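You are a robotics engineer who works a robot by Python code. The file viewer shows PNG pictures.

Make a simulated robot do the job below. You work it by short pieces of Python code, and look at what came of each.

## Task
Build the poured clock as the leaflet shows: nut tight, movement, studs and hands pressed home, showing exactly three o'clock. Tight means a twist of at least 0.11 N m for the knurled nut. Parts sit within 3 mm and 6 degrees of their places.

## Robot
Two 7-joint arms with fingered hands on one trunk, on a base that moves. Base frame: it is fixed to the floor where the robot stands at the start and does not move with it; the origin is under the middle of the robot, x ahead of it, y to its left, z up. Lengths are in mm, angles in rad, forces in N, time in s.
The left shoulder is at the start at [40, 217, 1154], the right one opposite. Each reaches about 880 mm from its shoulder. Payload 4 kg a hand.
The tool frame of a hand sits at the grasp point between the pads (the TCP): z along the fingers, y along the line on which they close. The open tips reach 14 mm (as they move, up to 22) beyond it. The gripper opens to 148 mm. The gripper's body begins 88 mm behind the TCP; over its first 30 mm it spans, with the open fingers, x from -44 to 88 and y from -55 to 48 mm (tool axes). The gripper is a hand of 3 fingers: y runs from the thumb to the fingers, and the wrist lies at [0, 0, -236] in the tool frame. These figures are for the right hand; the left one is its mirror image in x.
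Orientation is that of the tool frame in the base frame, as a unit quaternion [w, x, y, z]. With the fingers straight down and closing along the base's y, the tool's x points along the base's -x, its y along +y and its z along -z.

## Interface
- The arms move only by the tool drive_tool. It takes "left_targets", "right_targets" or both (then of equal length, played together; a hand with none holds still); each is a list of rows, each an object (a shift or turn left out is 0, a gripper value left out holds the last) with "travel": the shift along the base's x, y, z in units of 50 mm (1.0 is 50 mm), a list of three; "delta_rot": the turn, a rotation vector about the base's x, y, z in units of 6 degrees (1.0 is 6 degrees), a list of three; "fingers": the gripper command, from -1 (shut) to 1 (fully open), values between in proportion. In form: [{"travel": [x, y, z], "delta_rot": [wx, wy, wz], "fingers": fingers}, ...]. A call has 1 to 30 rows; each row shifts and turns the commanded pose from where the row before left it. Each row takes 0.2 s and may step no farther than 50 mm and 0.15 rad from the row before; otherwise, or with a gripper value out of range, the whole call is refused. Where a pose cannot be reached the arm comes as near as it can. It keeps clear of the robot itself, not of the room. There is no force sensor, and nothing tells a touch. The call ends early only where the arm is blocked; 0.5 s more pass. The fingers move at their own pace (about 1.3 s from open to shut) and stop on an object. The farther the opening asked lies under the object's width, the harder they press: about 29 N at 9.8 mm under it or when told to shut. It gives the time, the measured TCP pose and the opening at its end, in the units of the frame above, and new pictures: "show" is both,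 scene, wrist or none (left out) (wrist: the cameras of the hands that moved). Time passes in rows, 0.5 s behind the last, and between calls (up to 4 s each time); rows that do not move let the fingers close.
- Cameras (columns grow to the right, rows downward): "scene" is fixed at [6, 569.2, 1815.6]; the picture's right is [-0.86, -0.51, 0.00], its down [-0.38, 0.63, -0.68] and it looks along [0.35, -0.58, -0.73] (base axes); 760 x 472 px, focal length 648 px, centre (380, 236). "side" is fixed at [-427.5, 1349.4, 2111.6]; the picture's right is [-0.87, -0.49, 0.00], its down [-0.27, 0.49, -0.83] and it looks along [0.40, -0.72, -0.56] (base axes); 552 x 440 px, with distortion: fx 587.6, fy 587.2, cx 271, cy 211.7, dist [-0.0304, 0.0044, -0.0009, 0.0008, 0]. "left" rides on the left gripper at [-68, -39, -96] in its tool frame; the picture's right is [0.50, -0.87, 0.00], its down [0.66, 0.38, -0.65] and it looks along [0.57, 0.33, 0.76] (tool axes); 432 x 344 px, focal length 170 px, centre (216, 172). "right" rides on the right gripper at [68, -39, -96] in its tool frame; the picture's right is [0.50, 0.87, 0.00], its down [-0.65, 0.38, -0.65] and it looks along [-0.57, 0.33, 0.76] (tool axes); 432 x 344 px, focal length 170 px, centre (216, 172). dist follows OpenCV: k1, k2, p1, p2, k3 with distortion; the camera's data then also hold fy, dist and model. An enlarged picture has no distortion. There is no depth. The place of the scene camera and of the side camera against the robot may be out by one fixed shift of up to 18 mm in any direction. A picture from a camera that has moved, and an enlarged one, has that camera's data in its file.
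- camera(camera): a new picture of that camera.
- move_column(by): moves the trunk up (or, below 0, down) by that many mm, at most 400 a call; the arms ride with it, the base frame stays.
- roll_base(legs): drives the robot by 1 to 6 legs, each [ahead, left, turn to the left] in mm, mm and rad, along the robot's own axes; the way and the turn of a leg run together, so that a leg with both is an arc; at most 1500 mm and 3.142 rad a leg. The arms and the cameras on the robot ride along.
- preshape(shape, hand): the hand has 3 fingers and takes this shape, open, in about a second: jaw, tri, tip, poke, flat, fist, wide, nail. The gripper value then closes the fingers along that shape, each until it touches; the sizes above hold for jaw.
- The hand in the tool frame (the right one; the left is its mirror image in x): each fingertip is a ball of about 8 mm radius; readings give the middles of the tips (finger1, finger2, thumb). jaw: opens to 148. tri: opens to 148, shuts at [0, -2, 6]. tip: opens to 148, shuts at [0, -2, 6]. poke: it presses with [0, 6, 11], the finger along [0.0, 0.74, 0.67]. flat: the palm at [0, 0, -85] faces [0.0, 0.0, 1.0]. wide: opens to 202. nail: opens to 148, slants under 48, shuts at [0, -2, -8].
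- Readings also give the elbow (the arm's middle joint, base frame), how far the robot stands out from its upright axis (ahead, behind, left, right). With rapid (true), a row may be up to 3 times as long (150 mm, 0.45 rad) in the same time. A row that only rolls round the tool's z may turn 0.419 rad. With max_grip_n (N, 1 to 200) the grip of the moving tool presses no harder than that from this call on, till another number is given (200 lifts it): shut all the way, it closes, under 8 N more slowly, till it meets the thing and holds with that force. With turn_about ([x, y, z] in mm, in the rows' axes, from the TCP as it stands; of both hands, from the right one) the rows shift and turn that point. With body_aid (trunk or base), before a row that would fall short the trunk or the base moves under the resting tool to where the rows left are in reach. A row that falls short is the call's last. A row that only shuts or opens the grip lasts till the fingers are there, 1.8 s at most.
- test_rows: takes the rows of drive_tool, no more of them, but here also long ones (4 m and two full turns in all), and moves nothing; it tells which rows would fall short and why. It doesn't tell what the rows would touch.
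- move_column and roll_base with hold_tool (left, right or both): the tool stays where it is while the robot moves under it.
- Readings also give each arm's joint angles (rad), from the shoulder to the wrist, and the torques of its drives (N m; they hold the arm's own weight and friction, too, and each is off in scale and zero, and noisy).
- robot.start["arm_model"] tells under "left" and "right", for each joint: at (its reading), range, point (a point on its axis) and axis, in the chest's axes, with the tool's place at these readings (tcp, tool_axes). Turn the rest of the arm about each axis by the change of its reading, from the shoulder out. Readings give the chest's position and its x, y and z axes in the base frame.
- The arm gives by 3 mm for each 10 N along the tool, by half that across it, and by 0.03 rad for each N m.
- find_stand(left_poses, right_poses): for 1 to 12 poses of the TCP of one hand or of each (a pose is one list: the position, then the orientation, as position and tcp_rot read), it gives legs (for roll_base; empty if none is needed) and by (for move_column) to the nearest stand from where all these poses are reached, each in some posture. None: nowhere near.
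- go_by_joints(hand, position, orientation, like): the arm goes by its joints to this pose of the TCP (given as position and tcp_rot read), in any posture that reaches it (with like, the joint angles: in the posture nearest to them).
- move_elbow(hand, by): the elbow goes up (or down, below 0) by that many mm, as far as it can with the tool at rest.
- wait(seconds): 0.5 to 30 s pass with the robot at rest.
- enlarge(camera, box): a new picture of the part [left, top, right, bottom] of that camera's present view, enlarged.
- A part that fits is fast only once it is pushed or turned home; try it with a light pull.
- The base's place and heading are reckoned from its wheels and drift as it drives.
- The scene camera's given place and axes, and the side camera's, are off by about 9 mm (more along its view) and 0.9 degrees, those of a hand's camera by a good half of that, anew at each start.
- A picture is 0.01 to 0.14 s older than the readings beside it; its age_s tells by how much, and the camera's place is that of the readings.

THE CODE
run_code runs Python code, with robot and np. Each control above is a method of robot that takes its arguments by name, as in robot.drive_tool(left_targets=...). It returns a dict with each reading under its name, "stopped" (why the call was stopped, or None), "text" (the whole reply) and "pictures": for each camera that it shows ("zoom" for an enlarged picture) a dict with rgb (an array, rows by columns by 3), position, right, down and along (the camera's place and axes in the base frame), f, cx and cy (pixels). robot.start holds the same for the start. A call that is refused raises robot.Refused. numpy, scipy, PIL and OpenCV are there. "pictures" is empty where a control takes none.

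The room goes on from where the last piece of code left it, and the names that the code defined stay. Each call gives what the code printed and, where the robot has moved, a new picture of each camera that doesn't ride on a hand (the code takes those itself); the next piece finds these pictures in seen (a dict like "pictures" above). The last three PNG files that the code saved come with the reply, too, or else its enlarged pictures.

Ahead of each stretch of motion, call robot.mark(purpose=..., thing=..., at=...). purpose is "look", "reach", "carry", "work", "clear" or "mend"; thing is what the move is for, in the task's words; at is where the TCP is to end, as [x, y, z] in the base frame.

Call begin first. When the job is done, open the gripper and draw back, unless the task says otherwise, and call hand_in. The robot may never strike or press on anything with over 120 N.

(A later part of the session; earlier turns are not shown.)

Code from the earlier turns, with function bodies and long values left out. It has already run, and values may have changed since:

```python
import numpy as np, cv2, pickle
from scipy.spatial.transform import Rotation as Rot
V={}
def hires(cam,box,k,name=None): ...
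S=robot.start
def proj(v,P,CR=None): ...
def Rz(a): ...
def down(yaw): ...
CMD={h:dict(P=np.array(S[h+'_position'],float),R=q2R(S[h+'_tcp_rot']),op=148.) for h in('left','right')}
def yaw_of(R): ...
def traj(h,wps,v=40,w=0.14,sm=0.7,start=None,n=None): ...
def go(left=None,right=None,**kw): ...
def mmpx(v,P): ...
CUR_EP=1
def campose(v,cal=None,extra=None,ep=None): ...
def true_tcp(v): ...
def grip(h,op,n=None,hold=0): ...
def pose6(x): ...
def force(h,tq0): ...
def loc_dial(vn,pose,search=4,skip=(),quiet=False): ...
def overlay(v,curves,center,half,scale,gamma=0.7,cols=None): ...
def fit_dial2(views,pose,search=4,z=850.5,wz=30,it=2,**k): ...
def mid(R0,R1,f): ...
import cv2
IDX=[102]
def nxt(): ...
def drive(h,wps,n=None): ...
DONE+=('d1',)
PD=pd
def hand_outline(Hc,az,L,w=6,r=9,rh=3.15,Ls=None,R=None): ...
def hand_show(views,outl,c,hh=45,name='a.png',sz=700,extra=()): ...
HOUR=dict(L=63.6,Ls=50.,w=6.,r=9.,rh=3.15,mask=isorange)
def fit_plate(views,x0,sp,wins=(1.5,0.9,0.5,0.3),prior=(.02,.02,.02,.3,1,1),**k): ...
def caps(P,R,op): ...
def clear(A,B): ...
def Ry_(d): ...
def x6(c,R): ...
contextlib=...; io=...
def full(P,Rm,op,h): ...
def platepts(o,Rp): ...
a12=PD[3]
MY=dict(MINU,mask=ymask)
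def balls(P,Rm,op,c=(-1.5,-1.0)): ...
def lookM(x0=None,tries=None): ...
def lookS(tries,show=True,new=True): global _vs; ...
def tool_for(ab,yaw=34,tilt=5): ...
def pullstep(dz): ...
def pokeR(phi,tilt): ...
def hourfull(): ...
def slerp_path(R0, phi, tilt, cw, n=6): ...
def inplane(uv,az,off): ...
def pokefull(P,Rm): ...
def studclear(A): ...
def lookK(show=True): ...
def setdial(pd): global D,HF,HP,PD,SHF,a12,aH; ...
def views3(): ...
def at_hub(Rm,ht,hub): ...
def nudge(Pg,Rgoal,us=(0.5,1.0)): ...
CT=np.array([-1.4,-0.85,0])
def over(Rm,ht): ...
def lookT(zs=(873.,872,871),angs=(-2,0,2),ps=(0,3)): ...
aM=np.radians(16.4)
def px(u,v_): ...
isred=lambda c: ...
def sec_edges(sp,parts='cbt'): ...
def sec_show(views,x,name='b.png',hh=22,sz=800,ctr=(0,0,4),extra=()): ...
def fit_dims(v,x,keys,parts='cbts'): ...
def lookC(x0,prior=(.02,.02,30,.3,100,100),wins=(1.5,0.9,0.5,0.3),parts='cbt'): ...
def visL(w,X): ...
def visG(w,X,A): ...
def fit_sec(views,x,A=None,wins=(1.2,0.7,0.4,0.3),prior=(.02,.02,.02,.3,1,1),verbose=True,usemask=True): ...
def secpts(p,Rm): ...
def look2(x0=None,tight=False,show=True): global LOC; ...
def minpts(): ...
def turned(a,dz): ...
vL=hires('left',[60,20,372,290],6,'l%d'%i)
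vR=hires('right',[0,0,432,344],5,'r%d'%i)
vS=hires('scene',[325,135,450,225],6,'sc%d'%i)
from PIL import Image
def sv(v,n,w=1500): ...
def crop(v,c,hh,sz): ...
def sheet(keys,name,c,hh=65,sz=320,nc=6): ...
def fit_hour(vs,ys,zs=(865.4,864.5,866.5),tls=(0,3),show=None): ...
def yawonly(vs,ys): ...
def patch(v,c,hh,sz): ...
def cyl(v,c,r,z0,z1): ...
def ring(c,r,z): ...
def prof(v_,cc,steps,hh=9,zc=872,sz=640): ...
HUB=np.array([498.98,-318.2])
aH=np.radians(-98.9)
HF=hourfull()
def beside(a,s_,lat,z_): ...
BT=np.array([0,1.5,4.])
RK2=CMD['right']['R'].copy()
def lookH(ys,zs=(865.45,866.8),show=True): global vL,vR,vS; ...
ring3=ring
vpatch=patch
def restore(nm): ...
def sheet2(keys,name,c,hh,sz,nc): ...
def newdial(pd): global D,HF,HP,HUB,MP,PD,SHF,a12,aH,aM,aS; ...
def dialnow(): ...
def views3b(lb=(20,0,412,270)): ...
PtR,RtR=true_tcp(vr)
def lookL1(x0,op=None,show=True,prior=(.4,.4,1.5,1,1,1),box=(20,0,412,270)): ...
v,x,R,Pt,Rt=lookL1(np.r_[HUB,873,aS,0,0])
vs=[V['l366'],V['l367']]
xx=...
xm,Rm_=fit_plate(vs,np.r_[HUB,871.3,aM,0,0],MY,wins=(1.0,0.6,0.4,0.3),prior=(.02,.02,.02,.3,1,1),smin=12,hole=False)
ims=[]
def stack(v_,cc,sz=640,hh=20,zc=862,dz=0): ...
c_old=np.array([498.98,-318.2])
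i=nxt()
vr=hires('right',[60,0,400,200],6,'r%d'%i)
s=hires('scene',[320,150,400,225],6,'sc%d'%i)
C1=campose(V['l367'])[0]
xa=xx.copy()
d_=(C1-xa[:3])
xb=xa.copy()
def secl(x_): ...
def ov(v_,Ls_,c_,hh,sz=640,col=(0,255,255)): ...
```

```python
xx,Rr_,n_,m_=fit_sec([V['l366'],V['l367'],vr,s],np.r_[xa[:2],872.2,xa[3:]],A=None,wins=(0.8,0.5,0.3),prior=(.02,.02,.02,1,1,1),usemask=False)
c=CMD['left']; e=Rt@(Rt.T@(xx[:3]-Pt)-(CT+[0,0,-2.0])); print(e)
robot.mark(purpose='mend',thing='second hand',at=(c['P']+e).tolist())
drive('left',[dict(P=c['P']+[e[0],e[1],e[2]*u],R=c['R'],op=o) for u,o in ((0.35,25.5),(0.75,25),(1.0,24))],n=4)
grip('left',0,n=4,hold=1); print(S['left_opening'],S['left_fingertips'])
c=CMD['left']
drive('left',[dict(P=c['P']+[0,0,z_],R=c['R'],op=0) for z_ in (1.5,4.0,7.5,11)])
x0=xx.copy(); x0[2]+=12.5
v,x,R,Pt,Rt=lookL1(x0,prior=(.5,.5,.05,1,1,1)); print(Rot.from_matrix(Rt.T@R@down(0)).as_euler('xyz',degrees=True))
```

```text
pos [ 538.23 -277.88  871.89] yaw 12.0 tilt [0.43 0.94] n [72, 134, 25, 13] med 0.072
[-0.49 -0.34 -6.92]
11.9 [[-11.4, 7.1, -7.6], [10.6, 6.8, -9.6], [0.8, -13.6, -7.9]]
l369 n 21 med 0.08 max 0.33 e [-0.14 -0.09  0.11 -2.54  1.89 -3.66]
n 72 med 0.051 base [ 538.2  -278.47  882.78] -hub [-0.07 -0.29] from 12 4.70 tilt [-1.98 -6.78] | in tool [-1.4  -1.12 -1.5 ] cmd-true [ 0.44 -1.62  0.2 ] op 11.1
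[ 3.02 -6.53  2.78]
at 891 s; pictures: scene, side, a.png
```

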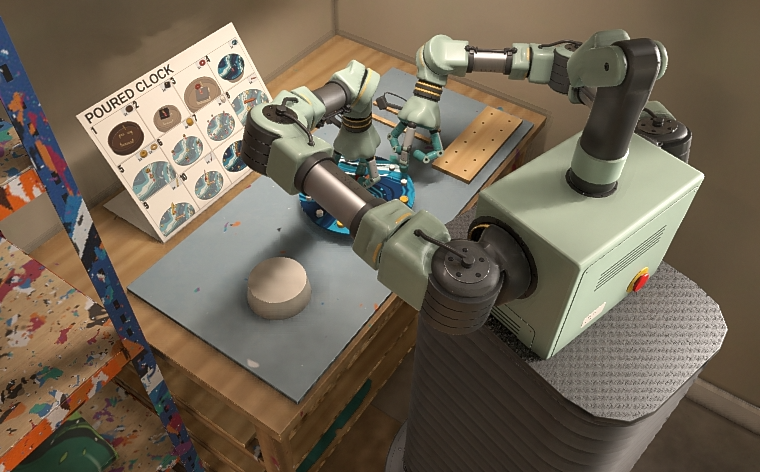

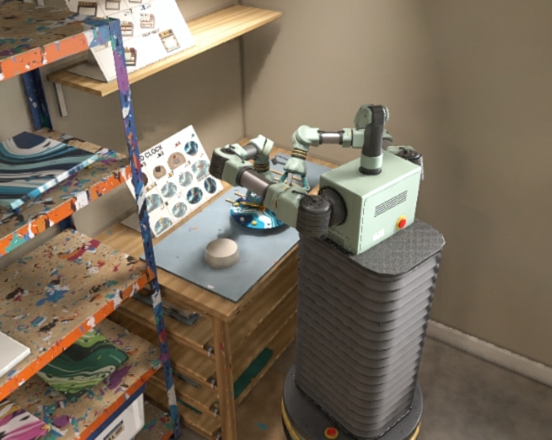

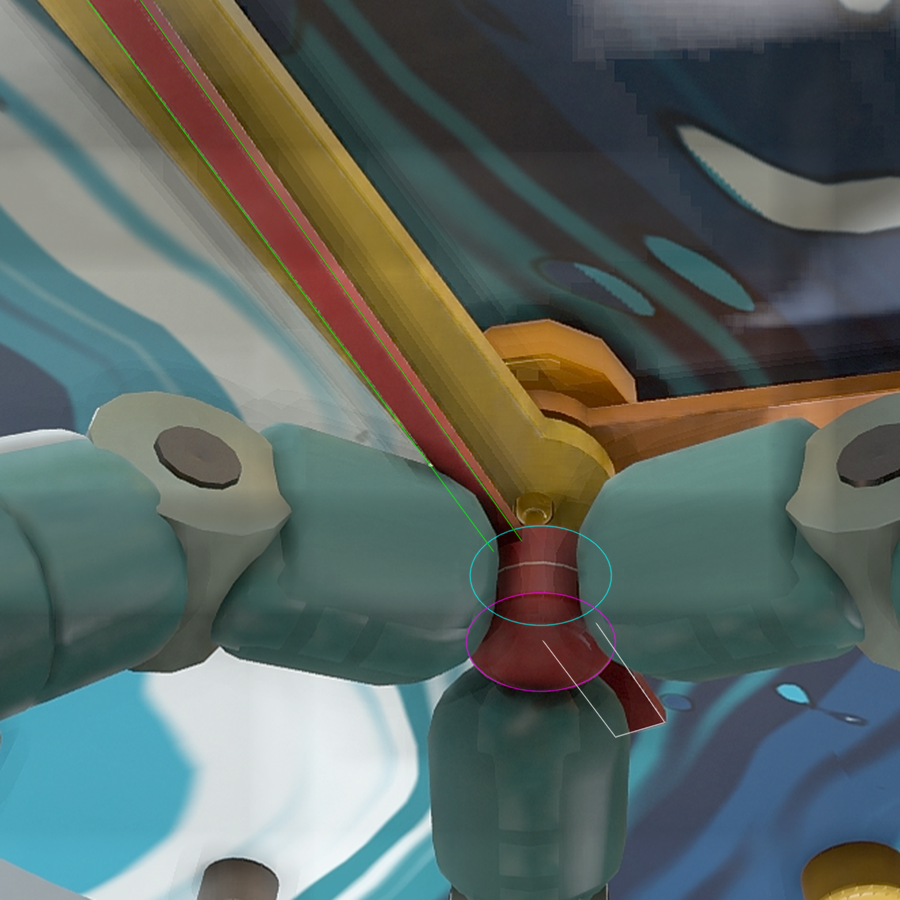

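```python
LOC=(Rt.T@(x[:3]-Pt),Rt.T@R)
PMm=platepts(np.r_[HUB,871.3],Rz(aM)); NUT=(np.array([[*HUB,855.],[*HUB,866.]]),np.array([14.,11.]))
obst=(np.r_[PMm[0],HF[0],NUT[0]],np.r_[PMm[1],HF[1],NUT[1]])
Rset=Rz(x[3])@Ry_(-2.5)@LOC[1].T
for az_ in (115,125,135,145):
  for d_ in (48,54,60):
    B_=np.r_[HUB+d_*np.array([np.cos(np.radians(az_)),np.sin(np.radians(az_))]),850.6]; Pp=B_-Rset@LOC[0]
    A_=caps(Pp+Rset@CT,Rset,26); Sp=secpts(B_,Rz(x[3]))
    print(az_,d_,'hand-studs %.1f hand-hubs %.1f ball z %.1f | sec-studs %.1f sec-hubs %.1f'%(studclear(A_),clear(A_,obst),balls(Pp,Rset,11)[0][:,2].min()-850.47,studclear(Sp),clear(Sp,obst)))
```

```text
115 48 hand-studs 11.8 hand-hubs -11.0 ball z 8.5 | sec-studs 5.1 sec-hubs 29.3
115 54 hand-studs 7.5 hand-hubs -7.3 ball z 8.5 | sec-studs 0.7 sec-hubs 35.1
115 60 hand-studs 4.2 hand-hubs -2.9 ball z 8.5 | sec-studs -1.4 sec-hubs 40.8
125 48 hand-studs 12.5 hand-hubs -3.9 ball z 8.5 | sec-studs 11.5 sec-hubs 26.3
125 54 hand-studs 8.3 hand-hubs -0.7 ball z 8.5 | sec-studs 9.4 sec-hubs 31.7
125 60 hand-studs 4.5 hand-hubs 3.1 ball z 8.5 | sec-studs 9.1 sec-hubs 37.1
135 48 hand-studs 16.4 hand-hubs 3.4 ball z 8.5 | sec-studs 19.3 sec-hubs 22.1
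135 54 hand-studs 12.9 hand-hubs 6.6 ball z 8.5 | sec-studs 18.8 sec-hubs 26.9
135 60 hand-studs 9.5 hand-hubs 10.3 ball z 8.5 | sec-studs 19.4 sec-hubs 31.8
145 48 hand-studs 11.8 hand-hubs 9.5 ball z 8.5 | sec-studs 27.1 sec-hubs 16.6
145 54 hand-studs 9.8 hand-hubs 13.4 ball z 8.5 | sec-studs 21.7 sec-hubs 20.8
145 60 hand-studs 9.0 hand-hubs 17.2 ball z 8.5 | sec-studs 16.7 sec-hubs 24.9
at 891 s; pictures: none, as the robot has not moved
```

```python
c=CMD['left']; dL0=c['P']-Pt; dRl=c['R']@Rt.T
Rset=Rz(x[3])@Ry_(-1.5)@LOC[1].T; B_=np.r_[HUB+57*np.array([np.cos(np.radians(140)),np.sin(np.radians(140))]),851.2]; Pp=B_-Rset@LOC[0]
w=[dict(P=np.r_[c['P'][:2]+0.45*(Pp[:2]-Pt[:2]),c['P'][2]+2],R=dRl@mid(Rt,Rset,0.6),op=0,v=10),dict(P=Pp+dL0+[2,-2,22],R=dRl@Rset,op=0,v=10),dict(P=Pp+dL0+[0,0,7],v=8),dict(P=Pp+dL0,v=4)]
tL=traj('left',w,sm=0.55)
PIN=(np.r_[obst[0],[[*HUB,876.]]],np.r_[obst[1],2.])
c1=[round(clear(caps(p['P']-dL0+dRl.T@p['R']@CT,dRl.T@p['R'],11),PIN),1) for p in tL]; c2=[round(clear(secpts(p['P']-dL0+dRl.T@p['R']@LOC[0],dRl.T@p['R']@LOC[1]),PIN),1) for p in tL]; print(c1,c2)
assert min(c1)>3 and min(c2)>0.5
robot.mark(purpose='mend',thing='second hand',at=(Pp+dL0).tolist())
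go(left=tL); grip('left',24,n=4); print(S['left_opening'])
YH=np.degrees((aH+2*np.pi+aM+2*np.pi)/2)-270; RHb=down(YH); print(YH)
def athub(zb,Rm): return np.r_[HUB,zb]-Rm@(CT+[0,0,-10.7])
c=CMD['left']; dL1=np.array([0.3,-1.2,0.3])
w=[dict(P=c['P']+[0,0,14],R=c['R'],op=24,v=8),dict(P=c['P']+[3,-3,31],R=mid(c['R'],dRl@RHb,0.2),v=13),dict(P=athub(893,RHb)+dL1+[-6,5,0],R=mid(c['R'],dRl@RHb,0.9),v=14),dict(P=athub(882,RHb)+dL1,R=dRl@RHb,v=9),dict(P=athub(873,RHb)+dL1,v=5)]
tL=traj('left',w,sm=0.55); SP=secpts(B_-[0,0,0.7],Rz(x[3])); ALL=(np.r_[PIN[0],SP[0],[B_+[0,0,3]]],np.r_[PIN[1],SP[1],7.5])
c1=[round(clear(caps(p['P']-dL1+dRl.T@p['R']@CT,dRl.T@p['R'],24),ALL),1) for p in tL]; print(c1)
RHp=pokefull(PtR,RtR); print(min(clear(full(p['P'],p['R'],24,'left'),RHp) for p in tL))
robot.mark(purpose='mend',thing='minute hand',at=tL[-1]['P'].tolist())
if min(c1)>-0.5: go(left=tL)
def lookB(show=True,ym=(0,),zm=((871.3,0),),yh=(0,),zh=(865.45,),right=True):
    global vL,vR,vS
    i=nxt(); vL=hires('left',[20,0,412,270],5,'l%d'%i); loc_dial('l%d'%i,PD,skip=DONE); vS=hires('scene',[320,135,440,225],6,'sc%d'%i); vs=[vL,vS]
    if right: vR=hires('right',[40,0,392,220],4,'r%d'%i); loc_dial('r%d'%i,PD,skip=DONE); vs.append(vR)
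    Pt,Rt=true_tcp(vL); best=None
    for y0 in ym:
      for z0,p0 in zm:
        with contextlib.redirect_stdout(io.StringIO()) as so:
            try: xm,Rm_=fit_plate(vs,x6(np.r_[HUB,z0],Rz(aM+np.radians(y0))@Ry_(p0)),MY,wins=(1.5,0.9,0.5,0.3),prior=(1,1,0.05,.3,1,1),smin=15)
            except Exception as e: continue
        L_=so.getvalue().splitlines()[-1]; nn=sum(eval('['+L_.split(' n [')[1].split(']')[0]+']')); med=float(L_.split('med')[1])
        if best is None or (med+.02)/max(nn,1)**3<best[0]: best=((med+.02)/max(nn,1)**3,L_,xm)
    xm=best[2]; print('minute',best[1],'| from 12 %.1f'%np.degrees(a12-xm[3]),'-hub',xm[:2]-HUB)
    best=None
    for y0 in yh:
      for z0 in zh:
        with contextlib.redirect_stdout(io.StringIO()) as so:
            try: xo,_=fit_plate(vs,x6(np.r_[HUB,z0],Rz(aH+np.radians(y0))),HOUR,wins=(1.2,0.9,0.6,0.4,0.3),prior=(1,1,.05,.3,1,1),smin=14,hole=False,hub=False)
            except Exception as e: continue
        L_=so.getvalue().splitlines()[-1]; nn=sum(eval('['+L_.split(' n [')[1].split(']')[0]+']')); med=float(L_.split('med')[1])
        if best is None or (med+.02)/max(nn,1)**3<best[0]: best=((med+.02)/max(nn,1)**3,L_,xo)
    xo=best[2]; print('hour',best[1],'| from 12 %.1f'%np.degrees(a12-xo[3]))
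    g_=Pt+Rt@(CT+[0,0,-10.7]); print('grip centre - hub',g_[:2]-HUB,'z %.2f'%g_[2],'yaw %.1f'%yaw_of(Rt),'cmd-true',CMD['left']['P']-Pt,'op',S['left_opening'])
    if show:
        ol=lambda x_,sp: hand_outline(x_[:3],0,sp['L'],w=sp['w'],r=sp['r'],rh=sp['rh'],Ls=sp['Ls'],R=pose6(x_))
        hand_show(vs,ol(xm,MY)+ol(xo,HOUR),np.r_[HUB+[10,-8],868],55,'a.png',650); hand_show(vs,[],np.r_[HUB,868],20,'b.png',650)
    return xm,xo,Pt,Rt
xm,xo,Pt,Rt=lookB()
```

```text
[np.float64(9.4), np.float64(8.6), np.float64(11.1), np.float64(13.9), np.float64(16.0), np.float64(18.1), np.float64(17.7), np.float64(15.5), np.float64(14.2), np.float64(13.3), np.float64(13.0)] [np.float64(3.7), np.float64(7.4), np.float64(11.9), np.float64(15.8), np.float64(18.2), np.float64(22.2), np.float64(25.1), np.float64(26.4), np.float64(26.2), np.float64(26.1), np.float64(26.2)]
23.3
47.66979232675027
[np.float64(3.7), np.float64(8.9), np.float64(15.6), np.float64(17.9), np.float64(14.3), np.float64(8.9), np.float64(6.8), np.float64(8.2), np.float64(6.6), np.float64(4.6), np.float64(2.8), np.float64(2.2)]
36.6298372928518
l370 n 16 med 0.08 max 0.71 e [-0.53 -0.16 -0.97 -0.78 -0.69 -4.85]
r370 n 15 med 0.03 max 0.32 e [-0.33  1.22  0.43 -0.53  1.49 -3.51]
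minute pos [ 538.31 -277.93  871.36] yaw 16.0 tilt deg [-0.26  0.04] n [126, 65, 28] med 0.062 | from 12 -2.1 -hub [0.04 0.26]
hour pos [ 538.39 -277.92  865.59] yaw -99.5 tilt deg [-0.04 -1.17] n [45, 29, 52] med 0.030 | from 12 113.3
grip centre - hub [0.53 0.34] z 872.19 yaw 47.7 cmd-true [-0.27 -1.55  1.11] op 23.8
at 898 s; pictures: scene, side, a.png, b.png
```

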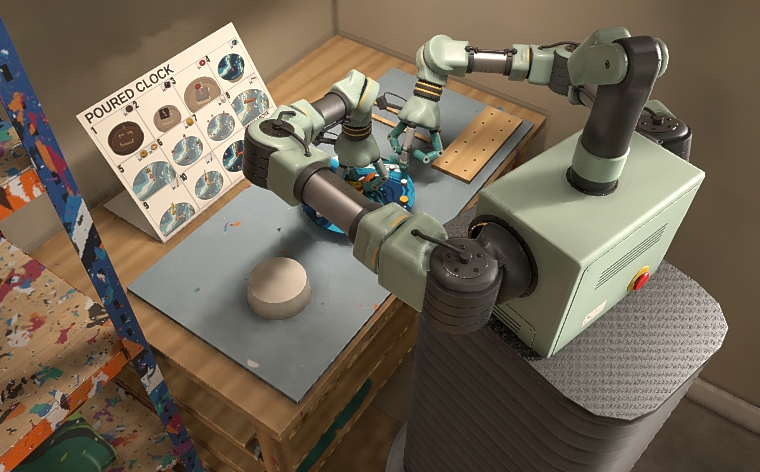

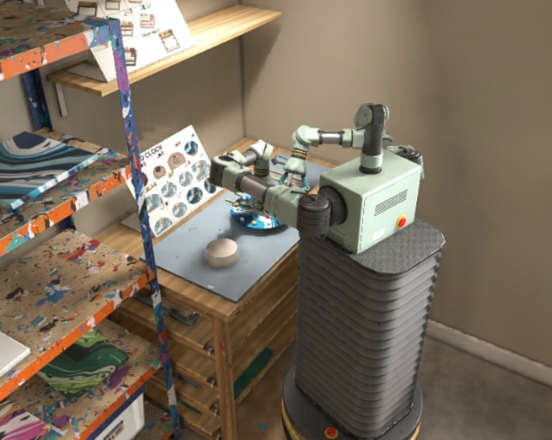

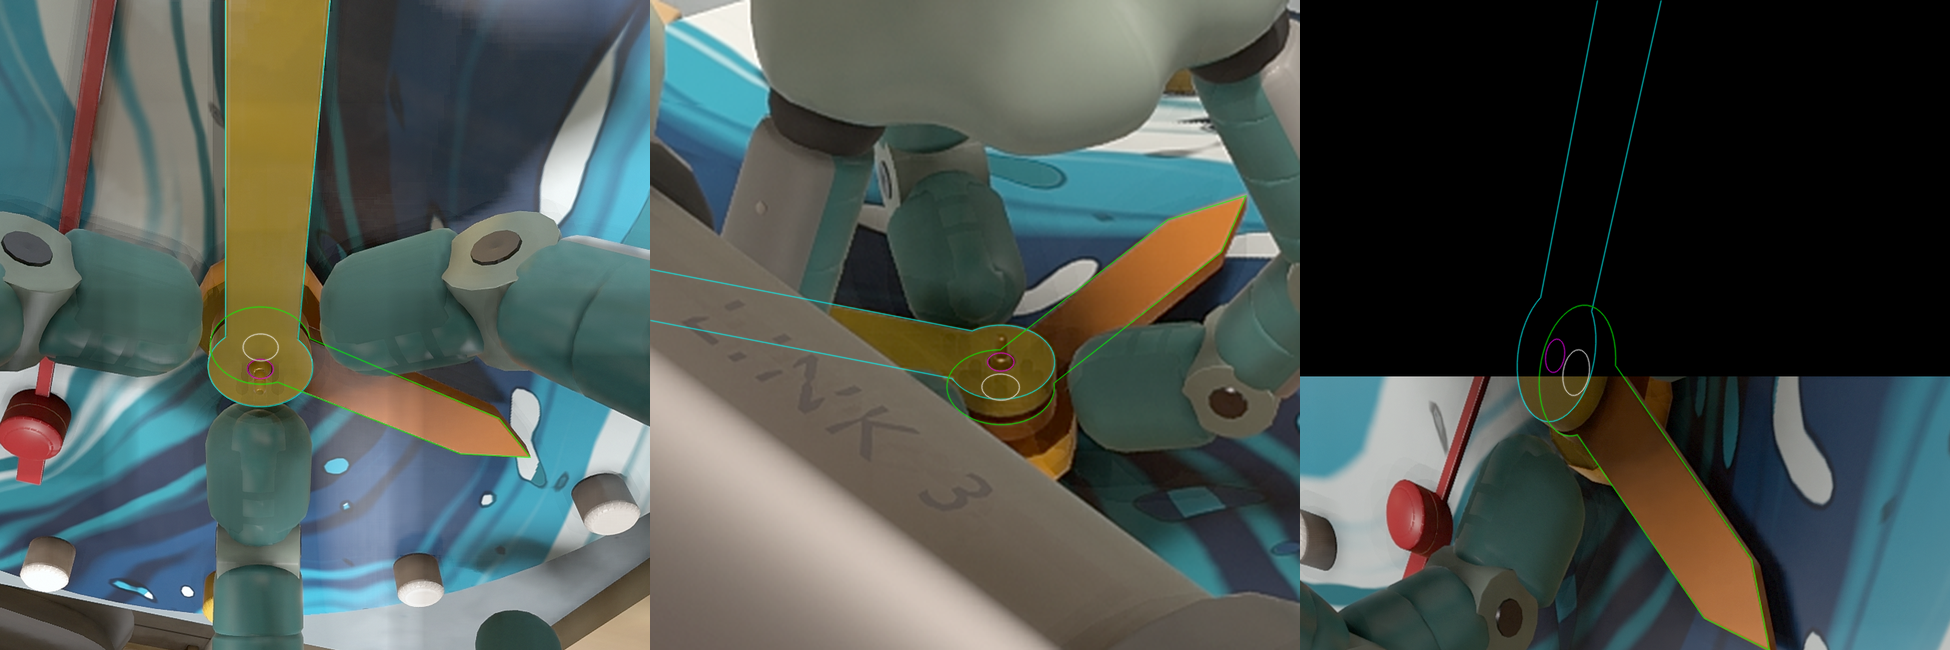

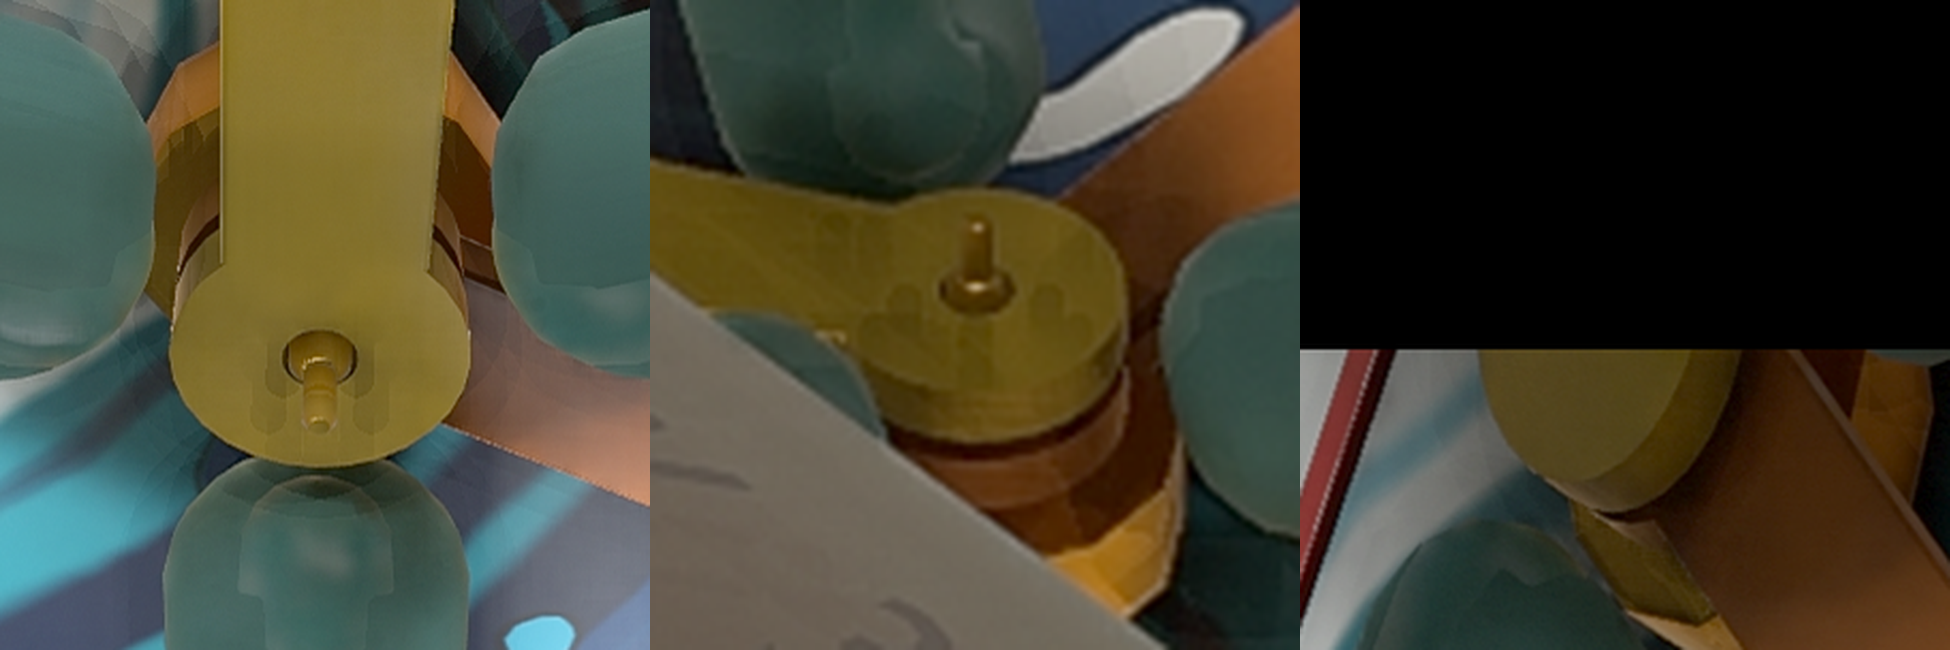

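```python
HUB=np.array([538.33,-277.93]); c=CMD['left']; g_=Pt+Rt@(CT+[0,0,-10.7]); P1=c['P']+np.r_[HUB-g_[:2],867.6-g_[2]]
dxy=np.r_[np.array([500.,-310.])-HUB,0]
print('hands apart at the end',clear(full(Pt+dxy-[0,0,4.6],Rt,17,'left'),RHp))
robot.mark(purpose='mend',thing='clock',at=(P1+dxy).tolist())
drive('left',[dict(P=c['P']+(P1-c['P'])*u,R=c['R'],op=o) for u,o in ((0.5,23.5),(1,23),(1,17),(1,17))],n=10)
print(S['left_opening'])
us=np.linspace(0,1,13)[1:]; us=us*us*(3-2*us)
drive('left',[dict(P=P1+dxy*u,R=c['R'],op=17) for u in us]+[dict(P=P1+dxy*0.985,R=c['R'],op=17)])
print(S['left_opening'],S['left_fingertips'],S['t'])
PDs=PD.copy(); pd=PD.copy(); pd[:2]+=dxy[:2]*0.96; s_=hires('scene',[320,130,450,250],6,'sv%d'%nxt())
for _ in range(2): pd,res,n=fit_dial2([s_],pd,z=850.47,skip=DONE); print(pd[:3],np.degrees(pd[3:]),n)
sv(s_,'c.png')
```

```text
hands apart at the end 11.536541076164383
16.8
17.5 [[-15.6, 7.9, -7.3], [15.6, 7.8, -7.6], [0.1, -16.6, -8.2]] 902.3
[ 505.35 -306.25  850.47] [10.79  0.03 -0.04] [8]
[ 505.35 -306.26  850.47] [10.76  0.02 -0.02] [8]
at 902 s; pictures: scene, side, c.png
```

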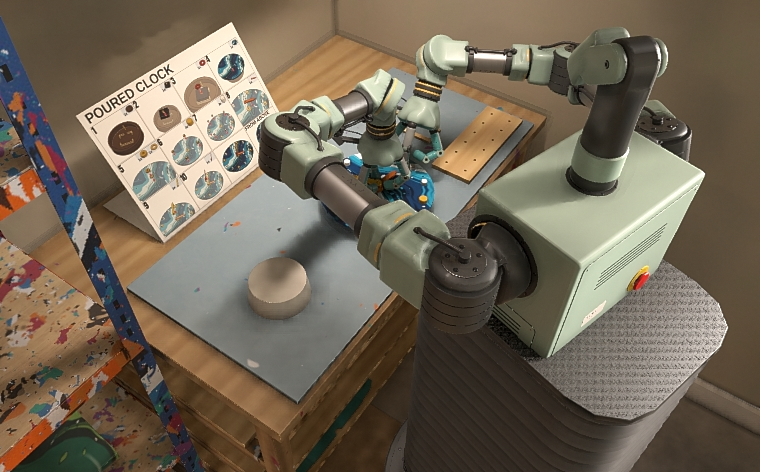

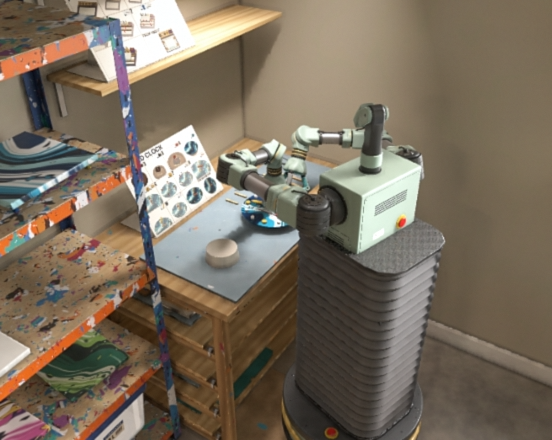

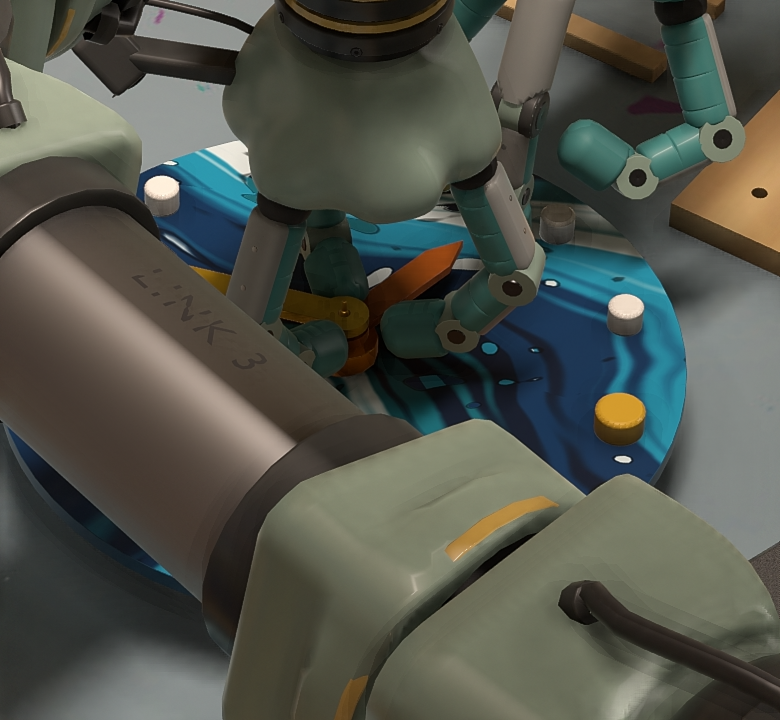

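```python
newdial(pd)
xm,xo,Pt,Rt=lookB(ym=(-1.5,0,1.5),zm=((871.3,0),(873.3,5)),yh=(-1.5,0,1.5),zh=(865.45,866.8))
PtR,RtR=true_tcp(vR); print('right cmd-true',CMD['right']['P']-PtR)
```

```text
dial [ 505.36 -306.09] 10.67 hub [ 505.02 -306.59]
l372 n 13 med 0.09 max 0.39 e [-0.53 -0.98  0.23 -0.28 -1.86  0.07]
r372 n 15 med 0.10 max 0.32 e [ 0.14  1.36  0.76 -3.01  2.62 -1.57]
minute pos [ 505.02 -306.5   871.47] yaw 12.9 tilt deg [-0.17 -0.06] n [118, 58, 51] med 0.062 | from 12 -2.2 -hub [-0.01  0.09]
hour pos [ 505.05 -306.41  865.78] yaw -102.7 tilt deg [ 0.03 -1.57] n [36, 34, 49] med 0.043 | from 12 113.4
grip centre - hub [-3.39 -2.24] z 869.00 yaw 48.2 cmd-true [-1.35 -2.21 -0.29] op 17.5
right cmd-true [ 0.06 -2.18 -1.95]
at 902 s; pictures: a.png, b.png
```

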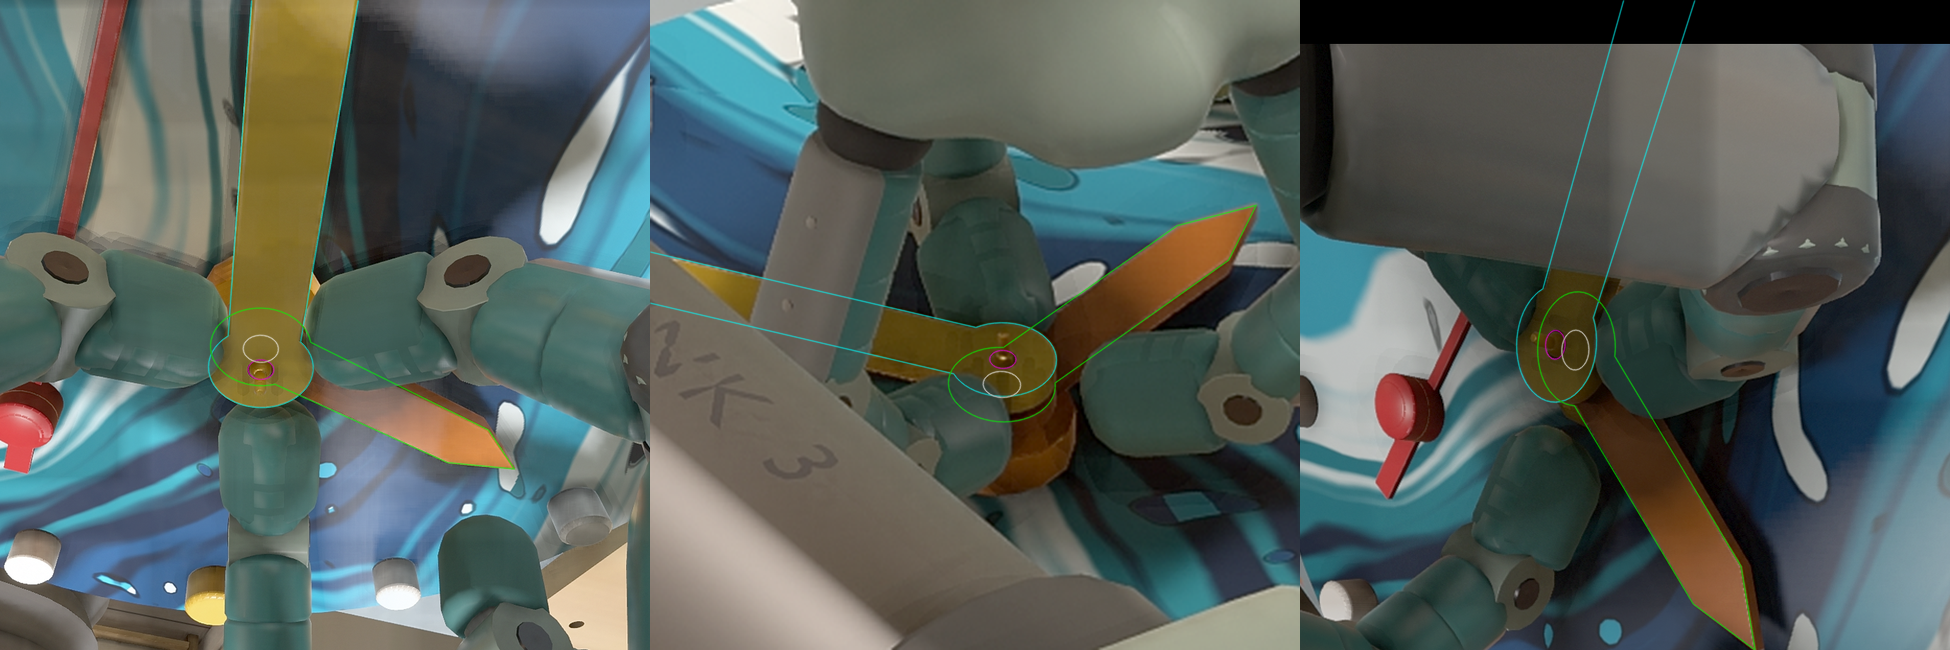

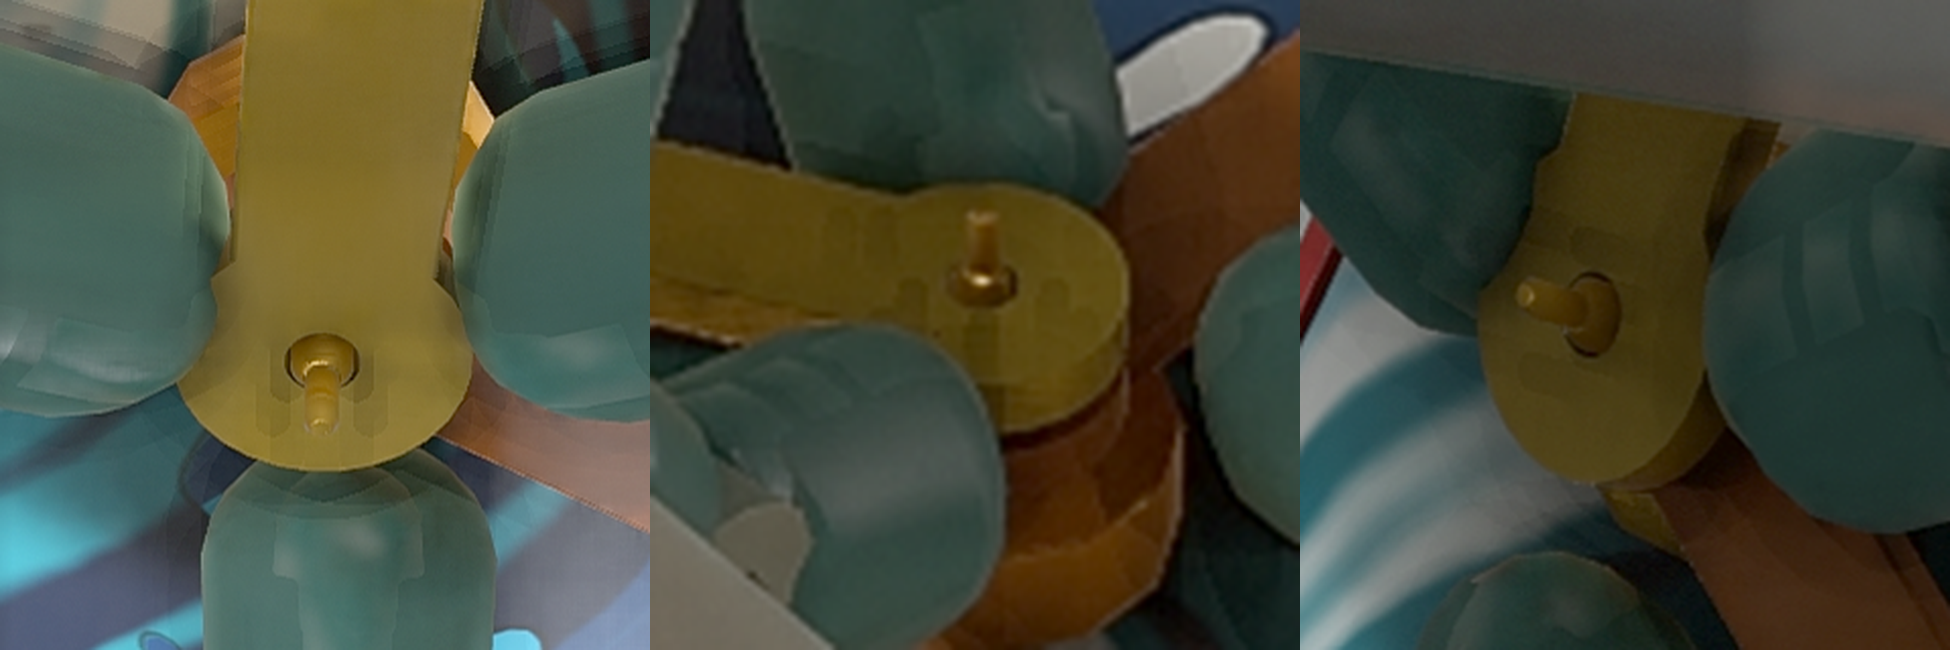

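```python
HUB=np.array([505.03,-306.48]); c=CMD['left']; g_=Pt+Rt@(CT+[0,0,-10.7])
Q=Rz(np.radians(-3.0)); off=c['P']-Pt; off[:2]=[-0.5,-1.6]; off[2]=0.3
Rn=Q@c['R']; P1=athub(867.0,Q@Rt)+off; print(P1-c['P'])
robot.mark(purpose='mend',thing='minute hand',at=P1.tolist())
drive('left',[dict(P=np.r_[(c['P']+(P1-c['P'])*0.7)[:2],c['P'][2]],R=mid(c['R'],Rn,0.6),op=21),dict(P=P1,R=Rn,op=21)],n=12)
v=hires('left',[60,0,372,250],5,'l%d'%nxt()); loc_dial('l%d'%IDX[0],PD,skip=DONE); Pt,Rt=true_tcp(v); g_=Pt+Rt@(CT+[0,0,-10.7]); print('centre',g_[:2]-HUB,g_[2])
e=np.r_[HUB-g_[:2],867.0-g_[2]]
if np.abs(e).max()>0.45: drive('left',[dict(P=CMD['left']['P']+e,R=Rn,op=21)])
tq0=np.array(S['left_joint torques'])
grip('left',0,n=12,hold=1); print(S['left_opening'],S['left_fingertips'],force('left',tq0),S['t'])
xm,xo,Pt,Rt=lookB(ym=(-2,0,2,5),zm=((871.3,0),(873.3,3)),yh=(-5,-2,0,2),zh=(865.45,866.8))
```

```text
[ 4.22  3.04 -1.41]
l373 n 13 med 0.07 max 0.59 e [ 0.53  0.16 -0.74 -0.79  0.09 -2.76]
centre [-0.28 -0.1 ] 866.6713412484052
16.0 [[-12.2, 6.7, -9.5], [13.7, 7.3, -6.6], [0.3, -16.7, -8.5]] [-0.63 -0.88  2.48] 904.4
l374 n 15 med 0.08 max 0.50 e [-0.37  1.03 -0.58 -1.81 -2.24 -1.84]
r374 n 16 med 0.09 max 0.40 e [ 0.05  1.31  0.77 -1.91  1.61 -0.08]
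minute pos [ 505.08 -306.55  871.41] yaw 12.8 tilt deg [-0.17 -0.  ] n [119, 67, 56] med 0.057 | from 12 -2.1 -hub [ 0.05 -0.07]
hour pos [ 504.82 -306.44  865.49] yaw -102.2 tilt deg [-0.36 -1.69] n [46, 31, 52] med 0.030 | from 12 112.9
grip centre - hub [-0.11 -0.52] z 866.98 yaw 44.8 cmd-true [-0.35 -1.07  0.31] op 16.0
at 904 s; pictures: scene, side, a.png, b.png
```

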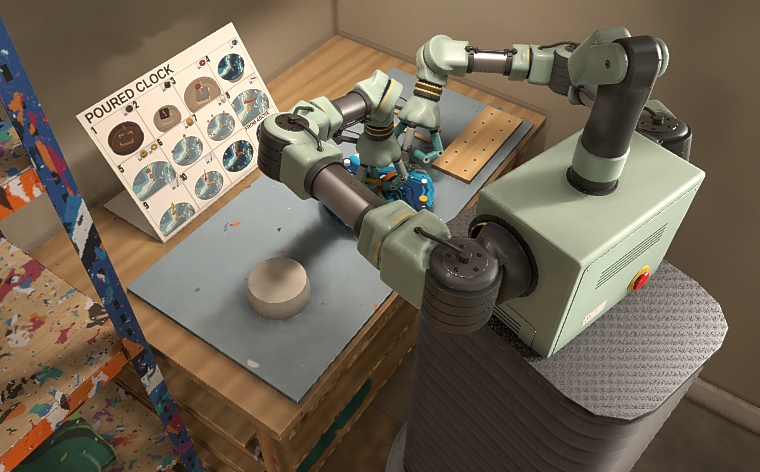

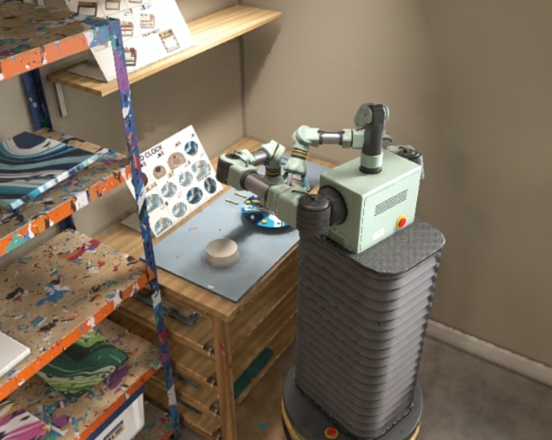

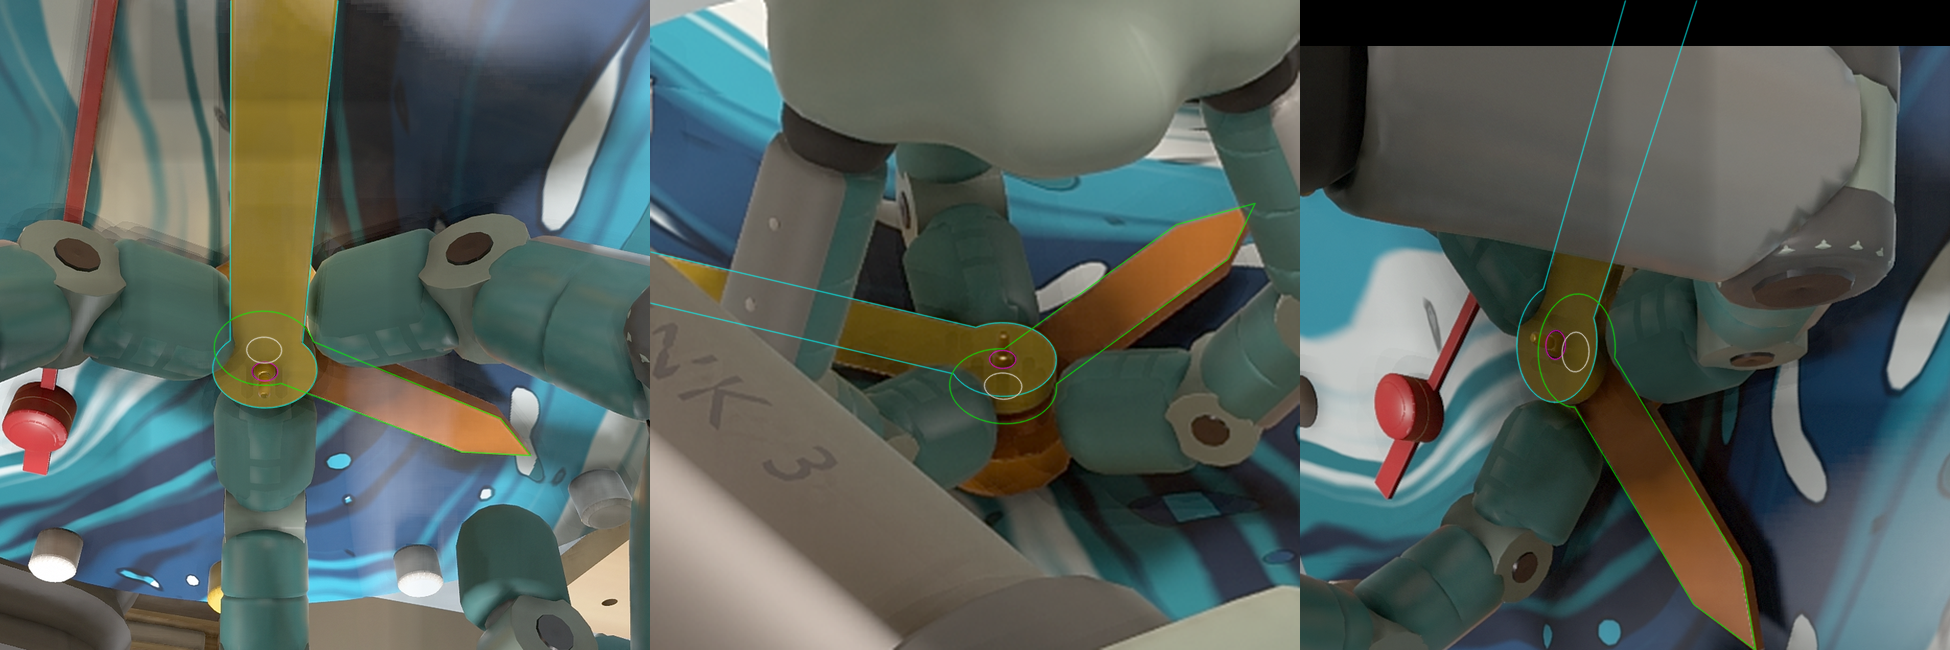

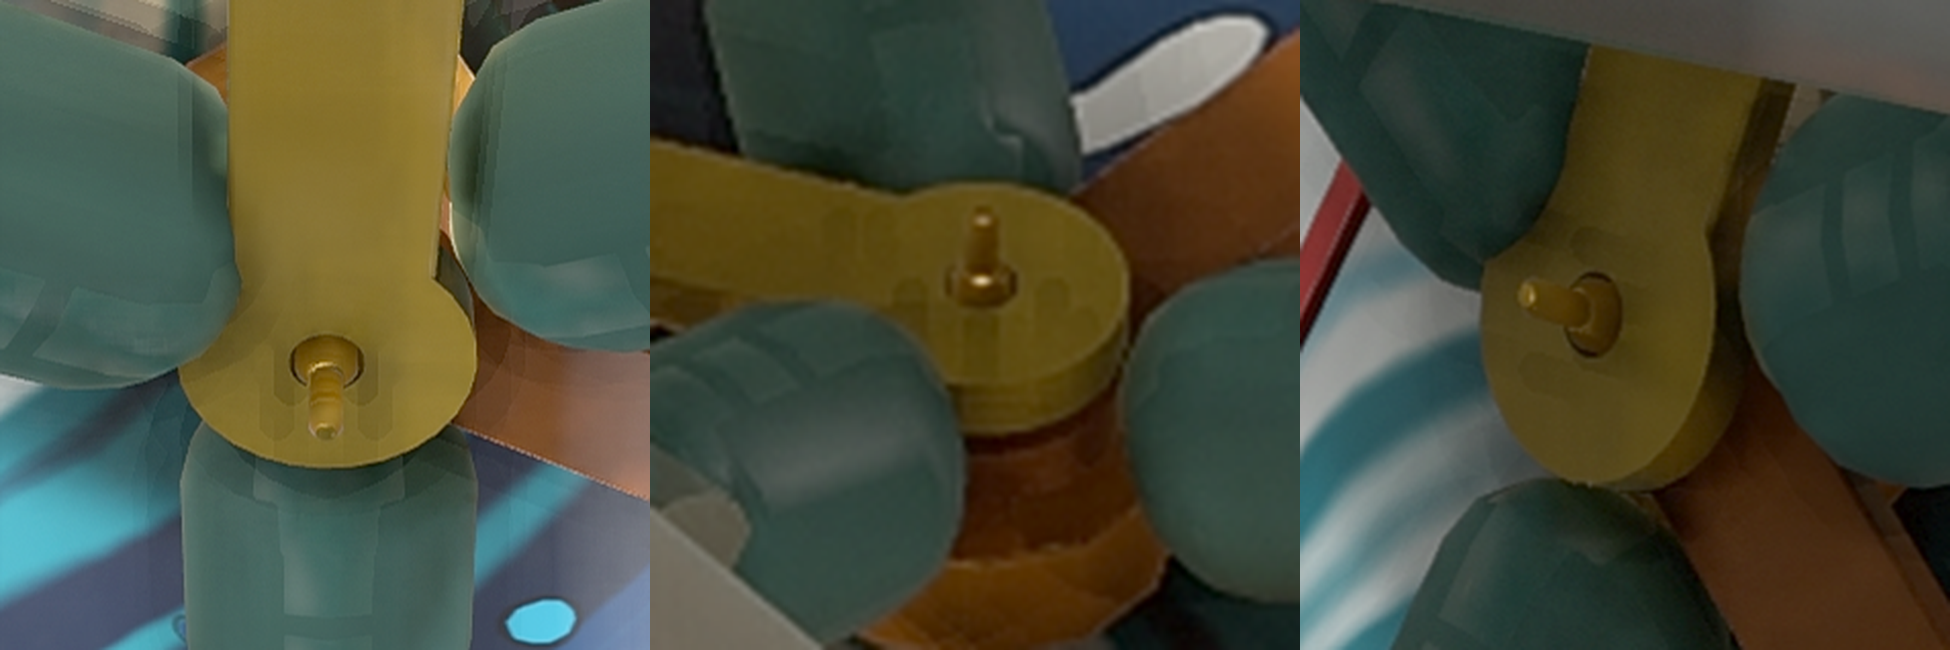

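```python
PtR,RtR=true_tcp(vR)
def holdpull(up,press=6.5,back=1.5,n_pull=4):
    azk=a12+np.radians(242-15.44); Kp=np.r_[HUB+54*np.array([np.cos(azk),np.sin(azk)]),858.5]; dk=np.array([0.3,-2.9,-1.4]); PK_=Kp-RK2@BT+dk
    RH_=pokefull(Kp-RK2@BT-[0,0,3],RK2); print('left %.1f studs %.1f hour %.1f'%(clear(full(Pt,Rt,16,'left'),RH_),studclear(RH_),clear(RH_,HF)))
    cR=CMD['right']; cL=CMD['left']; d0=cR['P']-(PK_+[0,0,3])
    pr=([PK_+[0,0,3]+d0*[0.5,0.5,0.8],PK_+[0,0,3]+d0*[0.05,0.05,0.3]] if np.linalg.norm(d0)>8 else [])+[PK_+[0,0,1.5],PK_+[0,-0.3,-1.5],PK_+[0,-0.9,-4.2],PK_+[0,-1.4,-press]]
    pl=[cL['P']]*len(pr)
    for u in np.linspace(0,1,n_pull+1)[1:].tolist()+[1,1]: pr.append(PK_+[0,-1.4,-press]); pl.append(cL['P']+[0,0,up*u])
    for d_,u in (([0,-0.9,-3.5],0.6),([0,-0.3,0.5],1),([0,0,6],1)): pr.append(PK_+d_); pl.append(cL['P']+[0,0,up-back*u])
    robot.mark(purpose='mend',thing='hour hand',at=pl[-1].tolist())
    go(left=[dict(P=p_,R=cL['R'],op=0) for p_ in pl],right=[dict(P=p_,R=RK2,op=148.) for p_ in pr])
    print('t',S['t'],'op',S['left_opening'],S['left_fingertips'],force('left',tq0))
holdpull(5.0)
p1=robot.enlarge(camera='scene',box=[335,140,435,215]); Image.fromarray(p1['pictures']['zoom']['rgb']).save('c.png')
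```

```text
left 1.8 studs 4.8 hour 3.3
t 908.0 op 4.6 [[-9.0, 7.8, -7.9], [7.1, 2.8, -10.4], [0.3, -10.4, -7.8]] [-2.06  1.36  3.48]
at 908 s; pictures: scene, side, c.png
```

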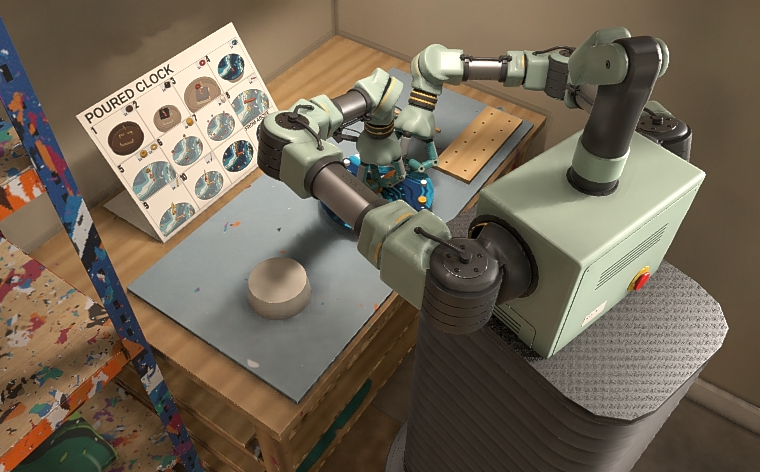

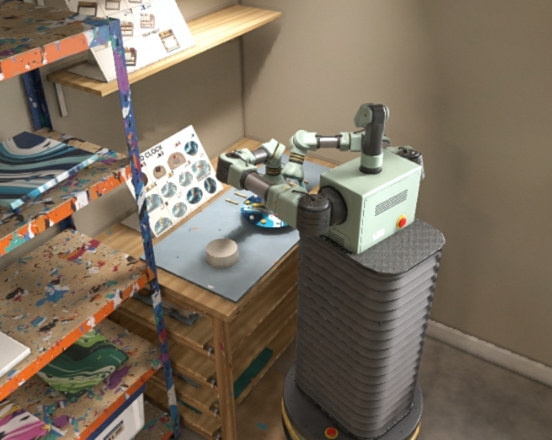

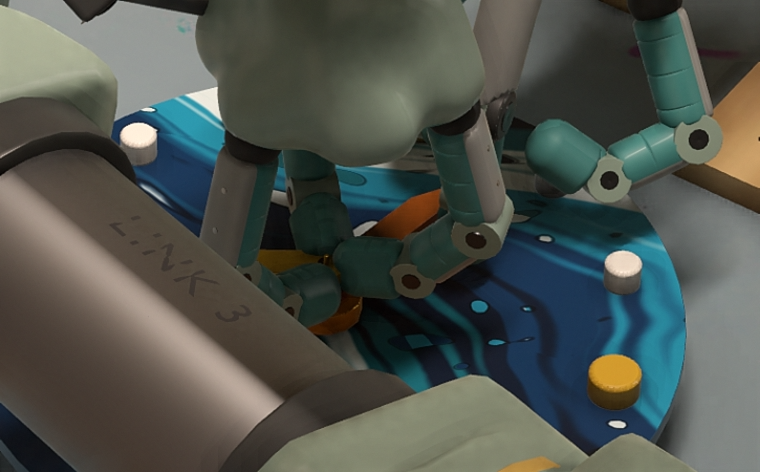

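```python
pd,n_,s_=dialnow()
if n_>=6: newdial(pd)
xm,xo,Pt,Rt=lookB(ym=(-6,-3,0,3,6),zm=((871.3,0),(873.3,5)),yh=(-6,-3,0,3),zh=(865.45,866.8)); print(S['t'])
```

```text
scene: moved [0.71 2.27] -0.71 deg [7]
dial [ 506.07 -303.82] 9.96 hub [ 505.74 -304.21]
l376 n 15 med 0.04 max 0.43 e [-0.86 -0.68 -0.72  0.3  -0.64 -0.44]
r376 n 8 med 0.07 max 0.33 e [-0.08  2.65 -0.13  2.76  1.97 -0.88]
minute pos [ 505.77 -304.18  872.62] yaw 18.3 tilt deg [-3.75  3.89] n [70, 15, 13] med 0.079 | from 12 -8.4 -hub [0.03 0.03]
hour pos [ 505.29 -304.29  865.86] yaw -101.0 tilt deg [-1.51 -0.86] n [33, 23, 45] med 0.056 | from 12 110.9
grip centre - hub [-1.54 -2.46] z 871.61 yaw 44.7 cmd-true [ 0.36 -1.43 -0.81] op 4.6
908.0
at 908 s; pictures: a.png, b.png
```

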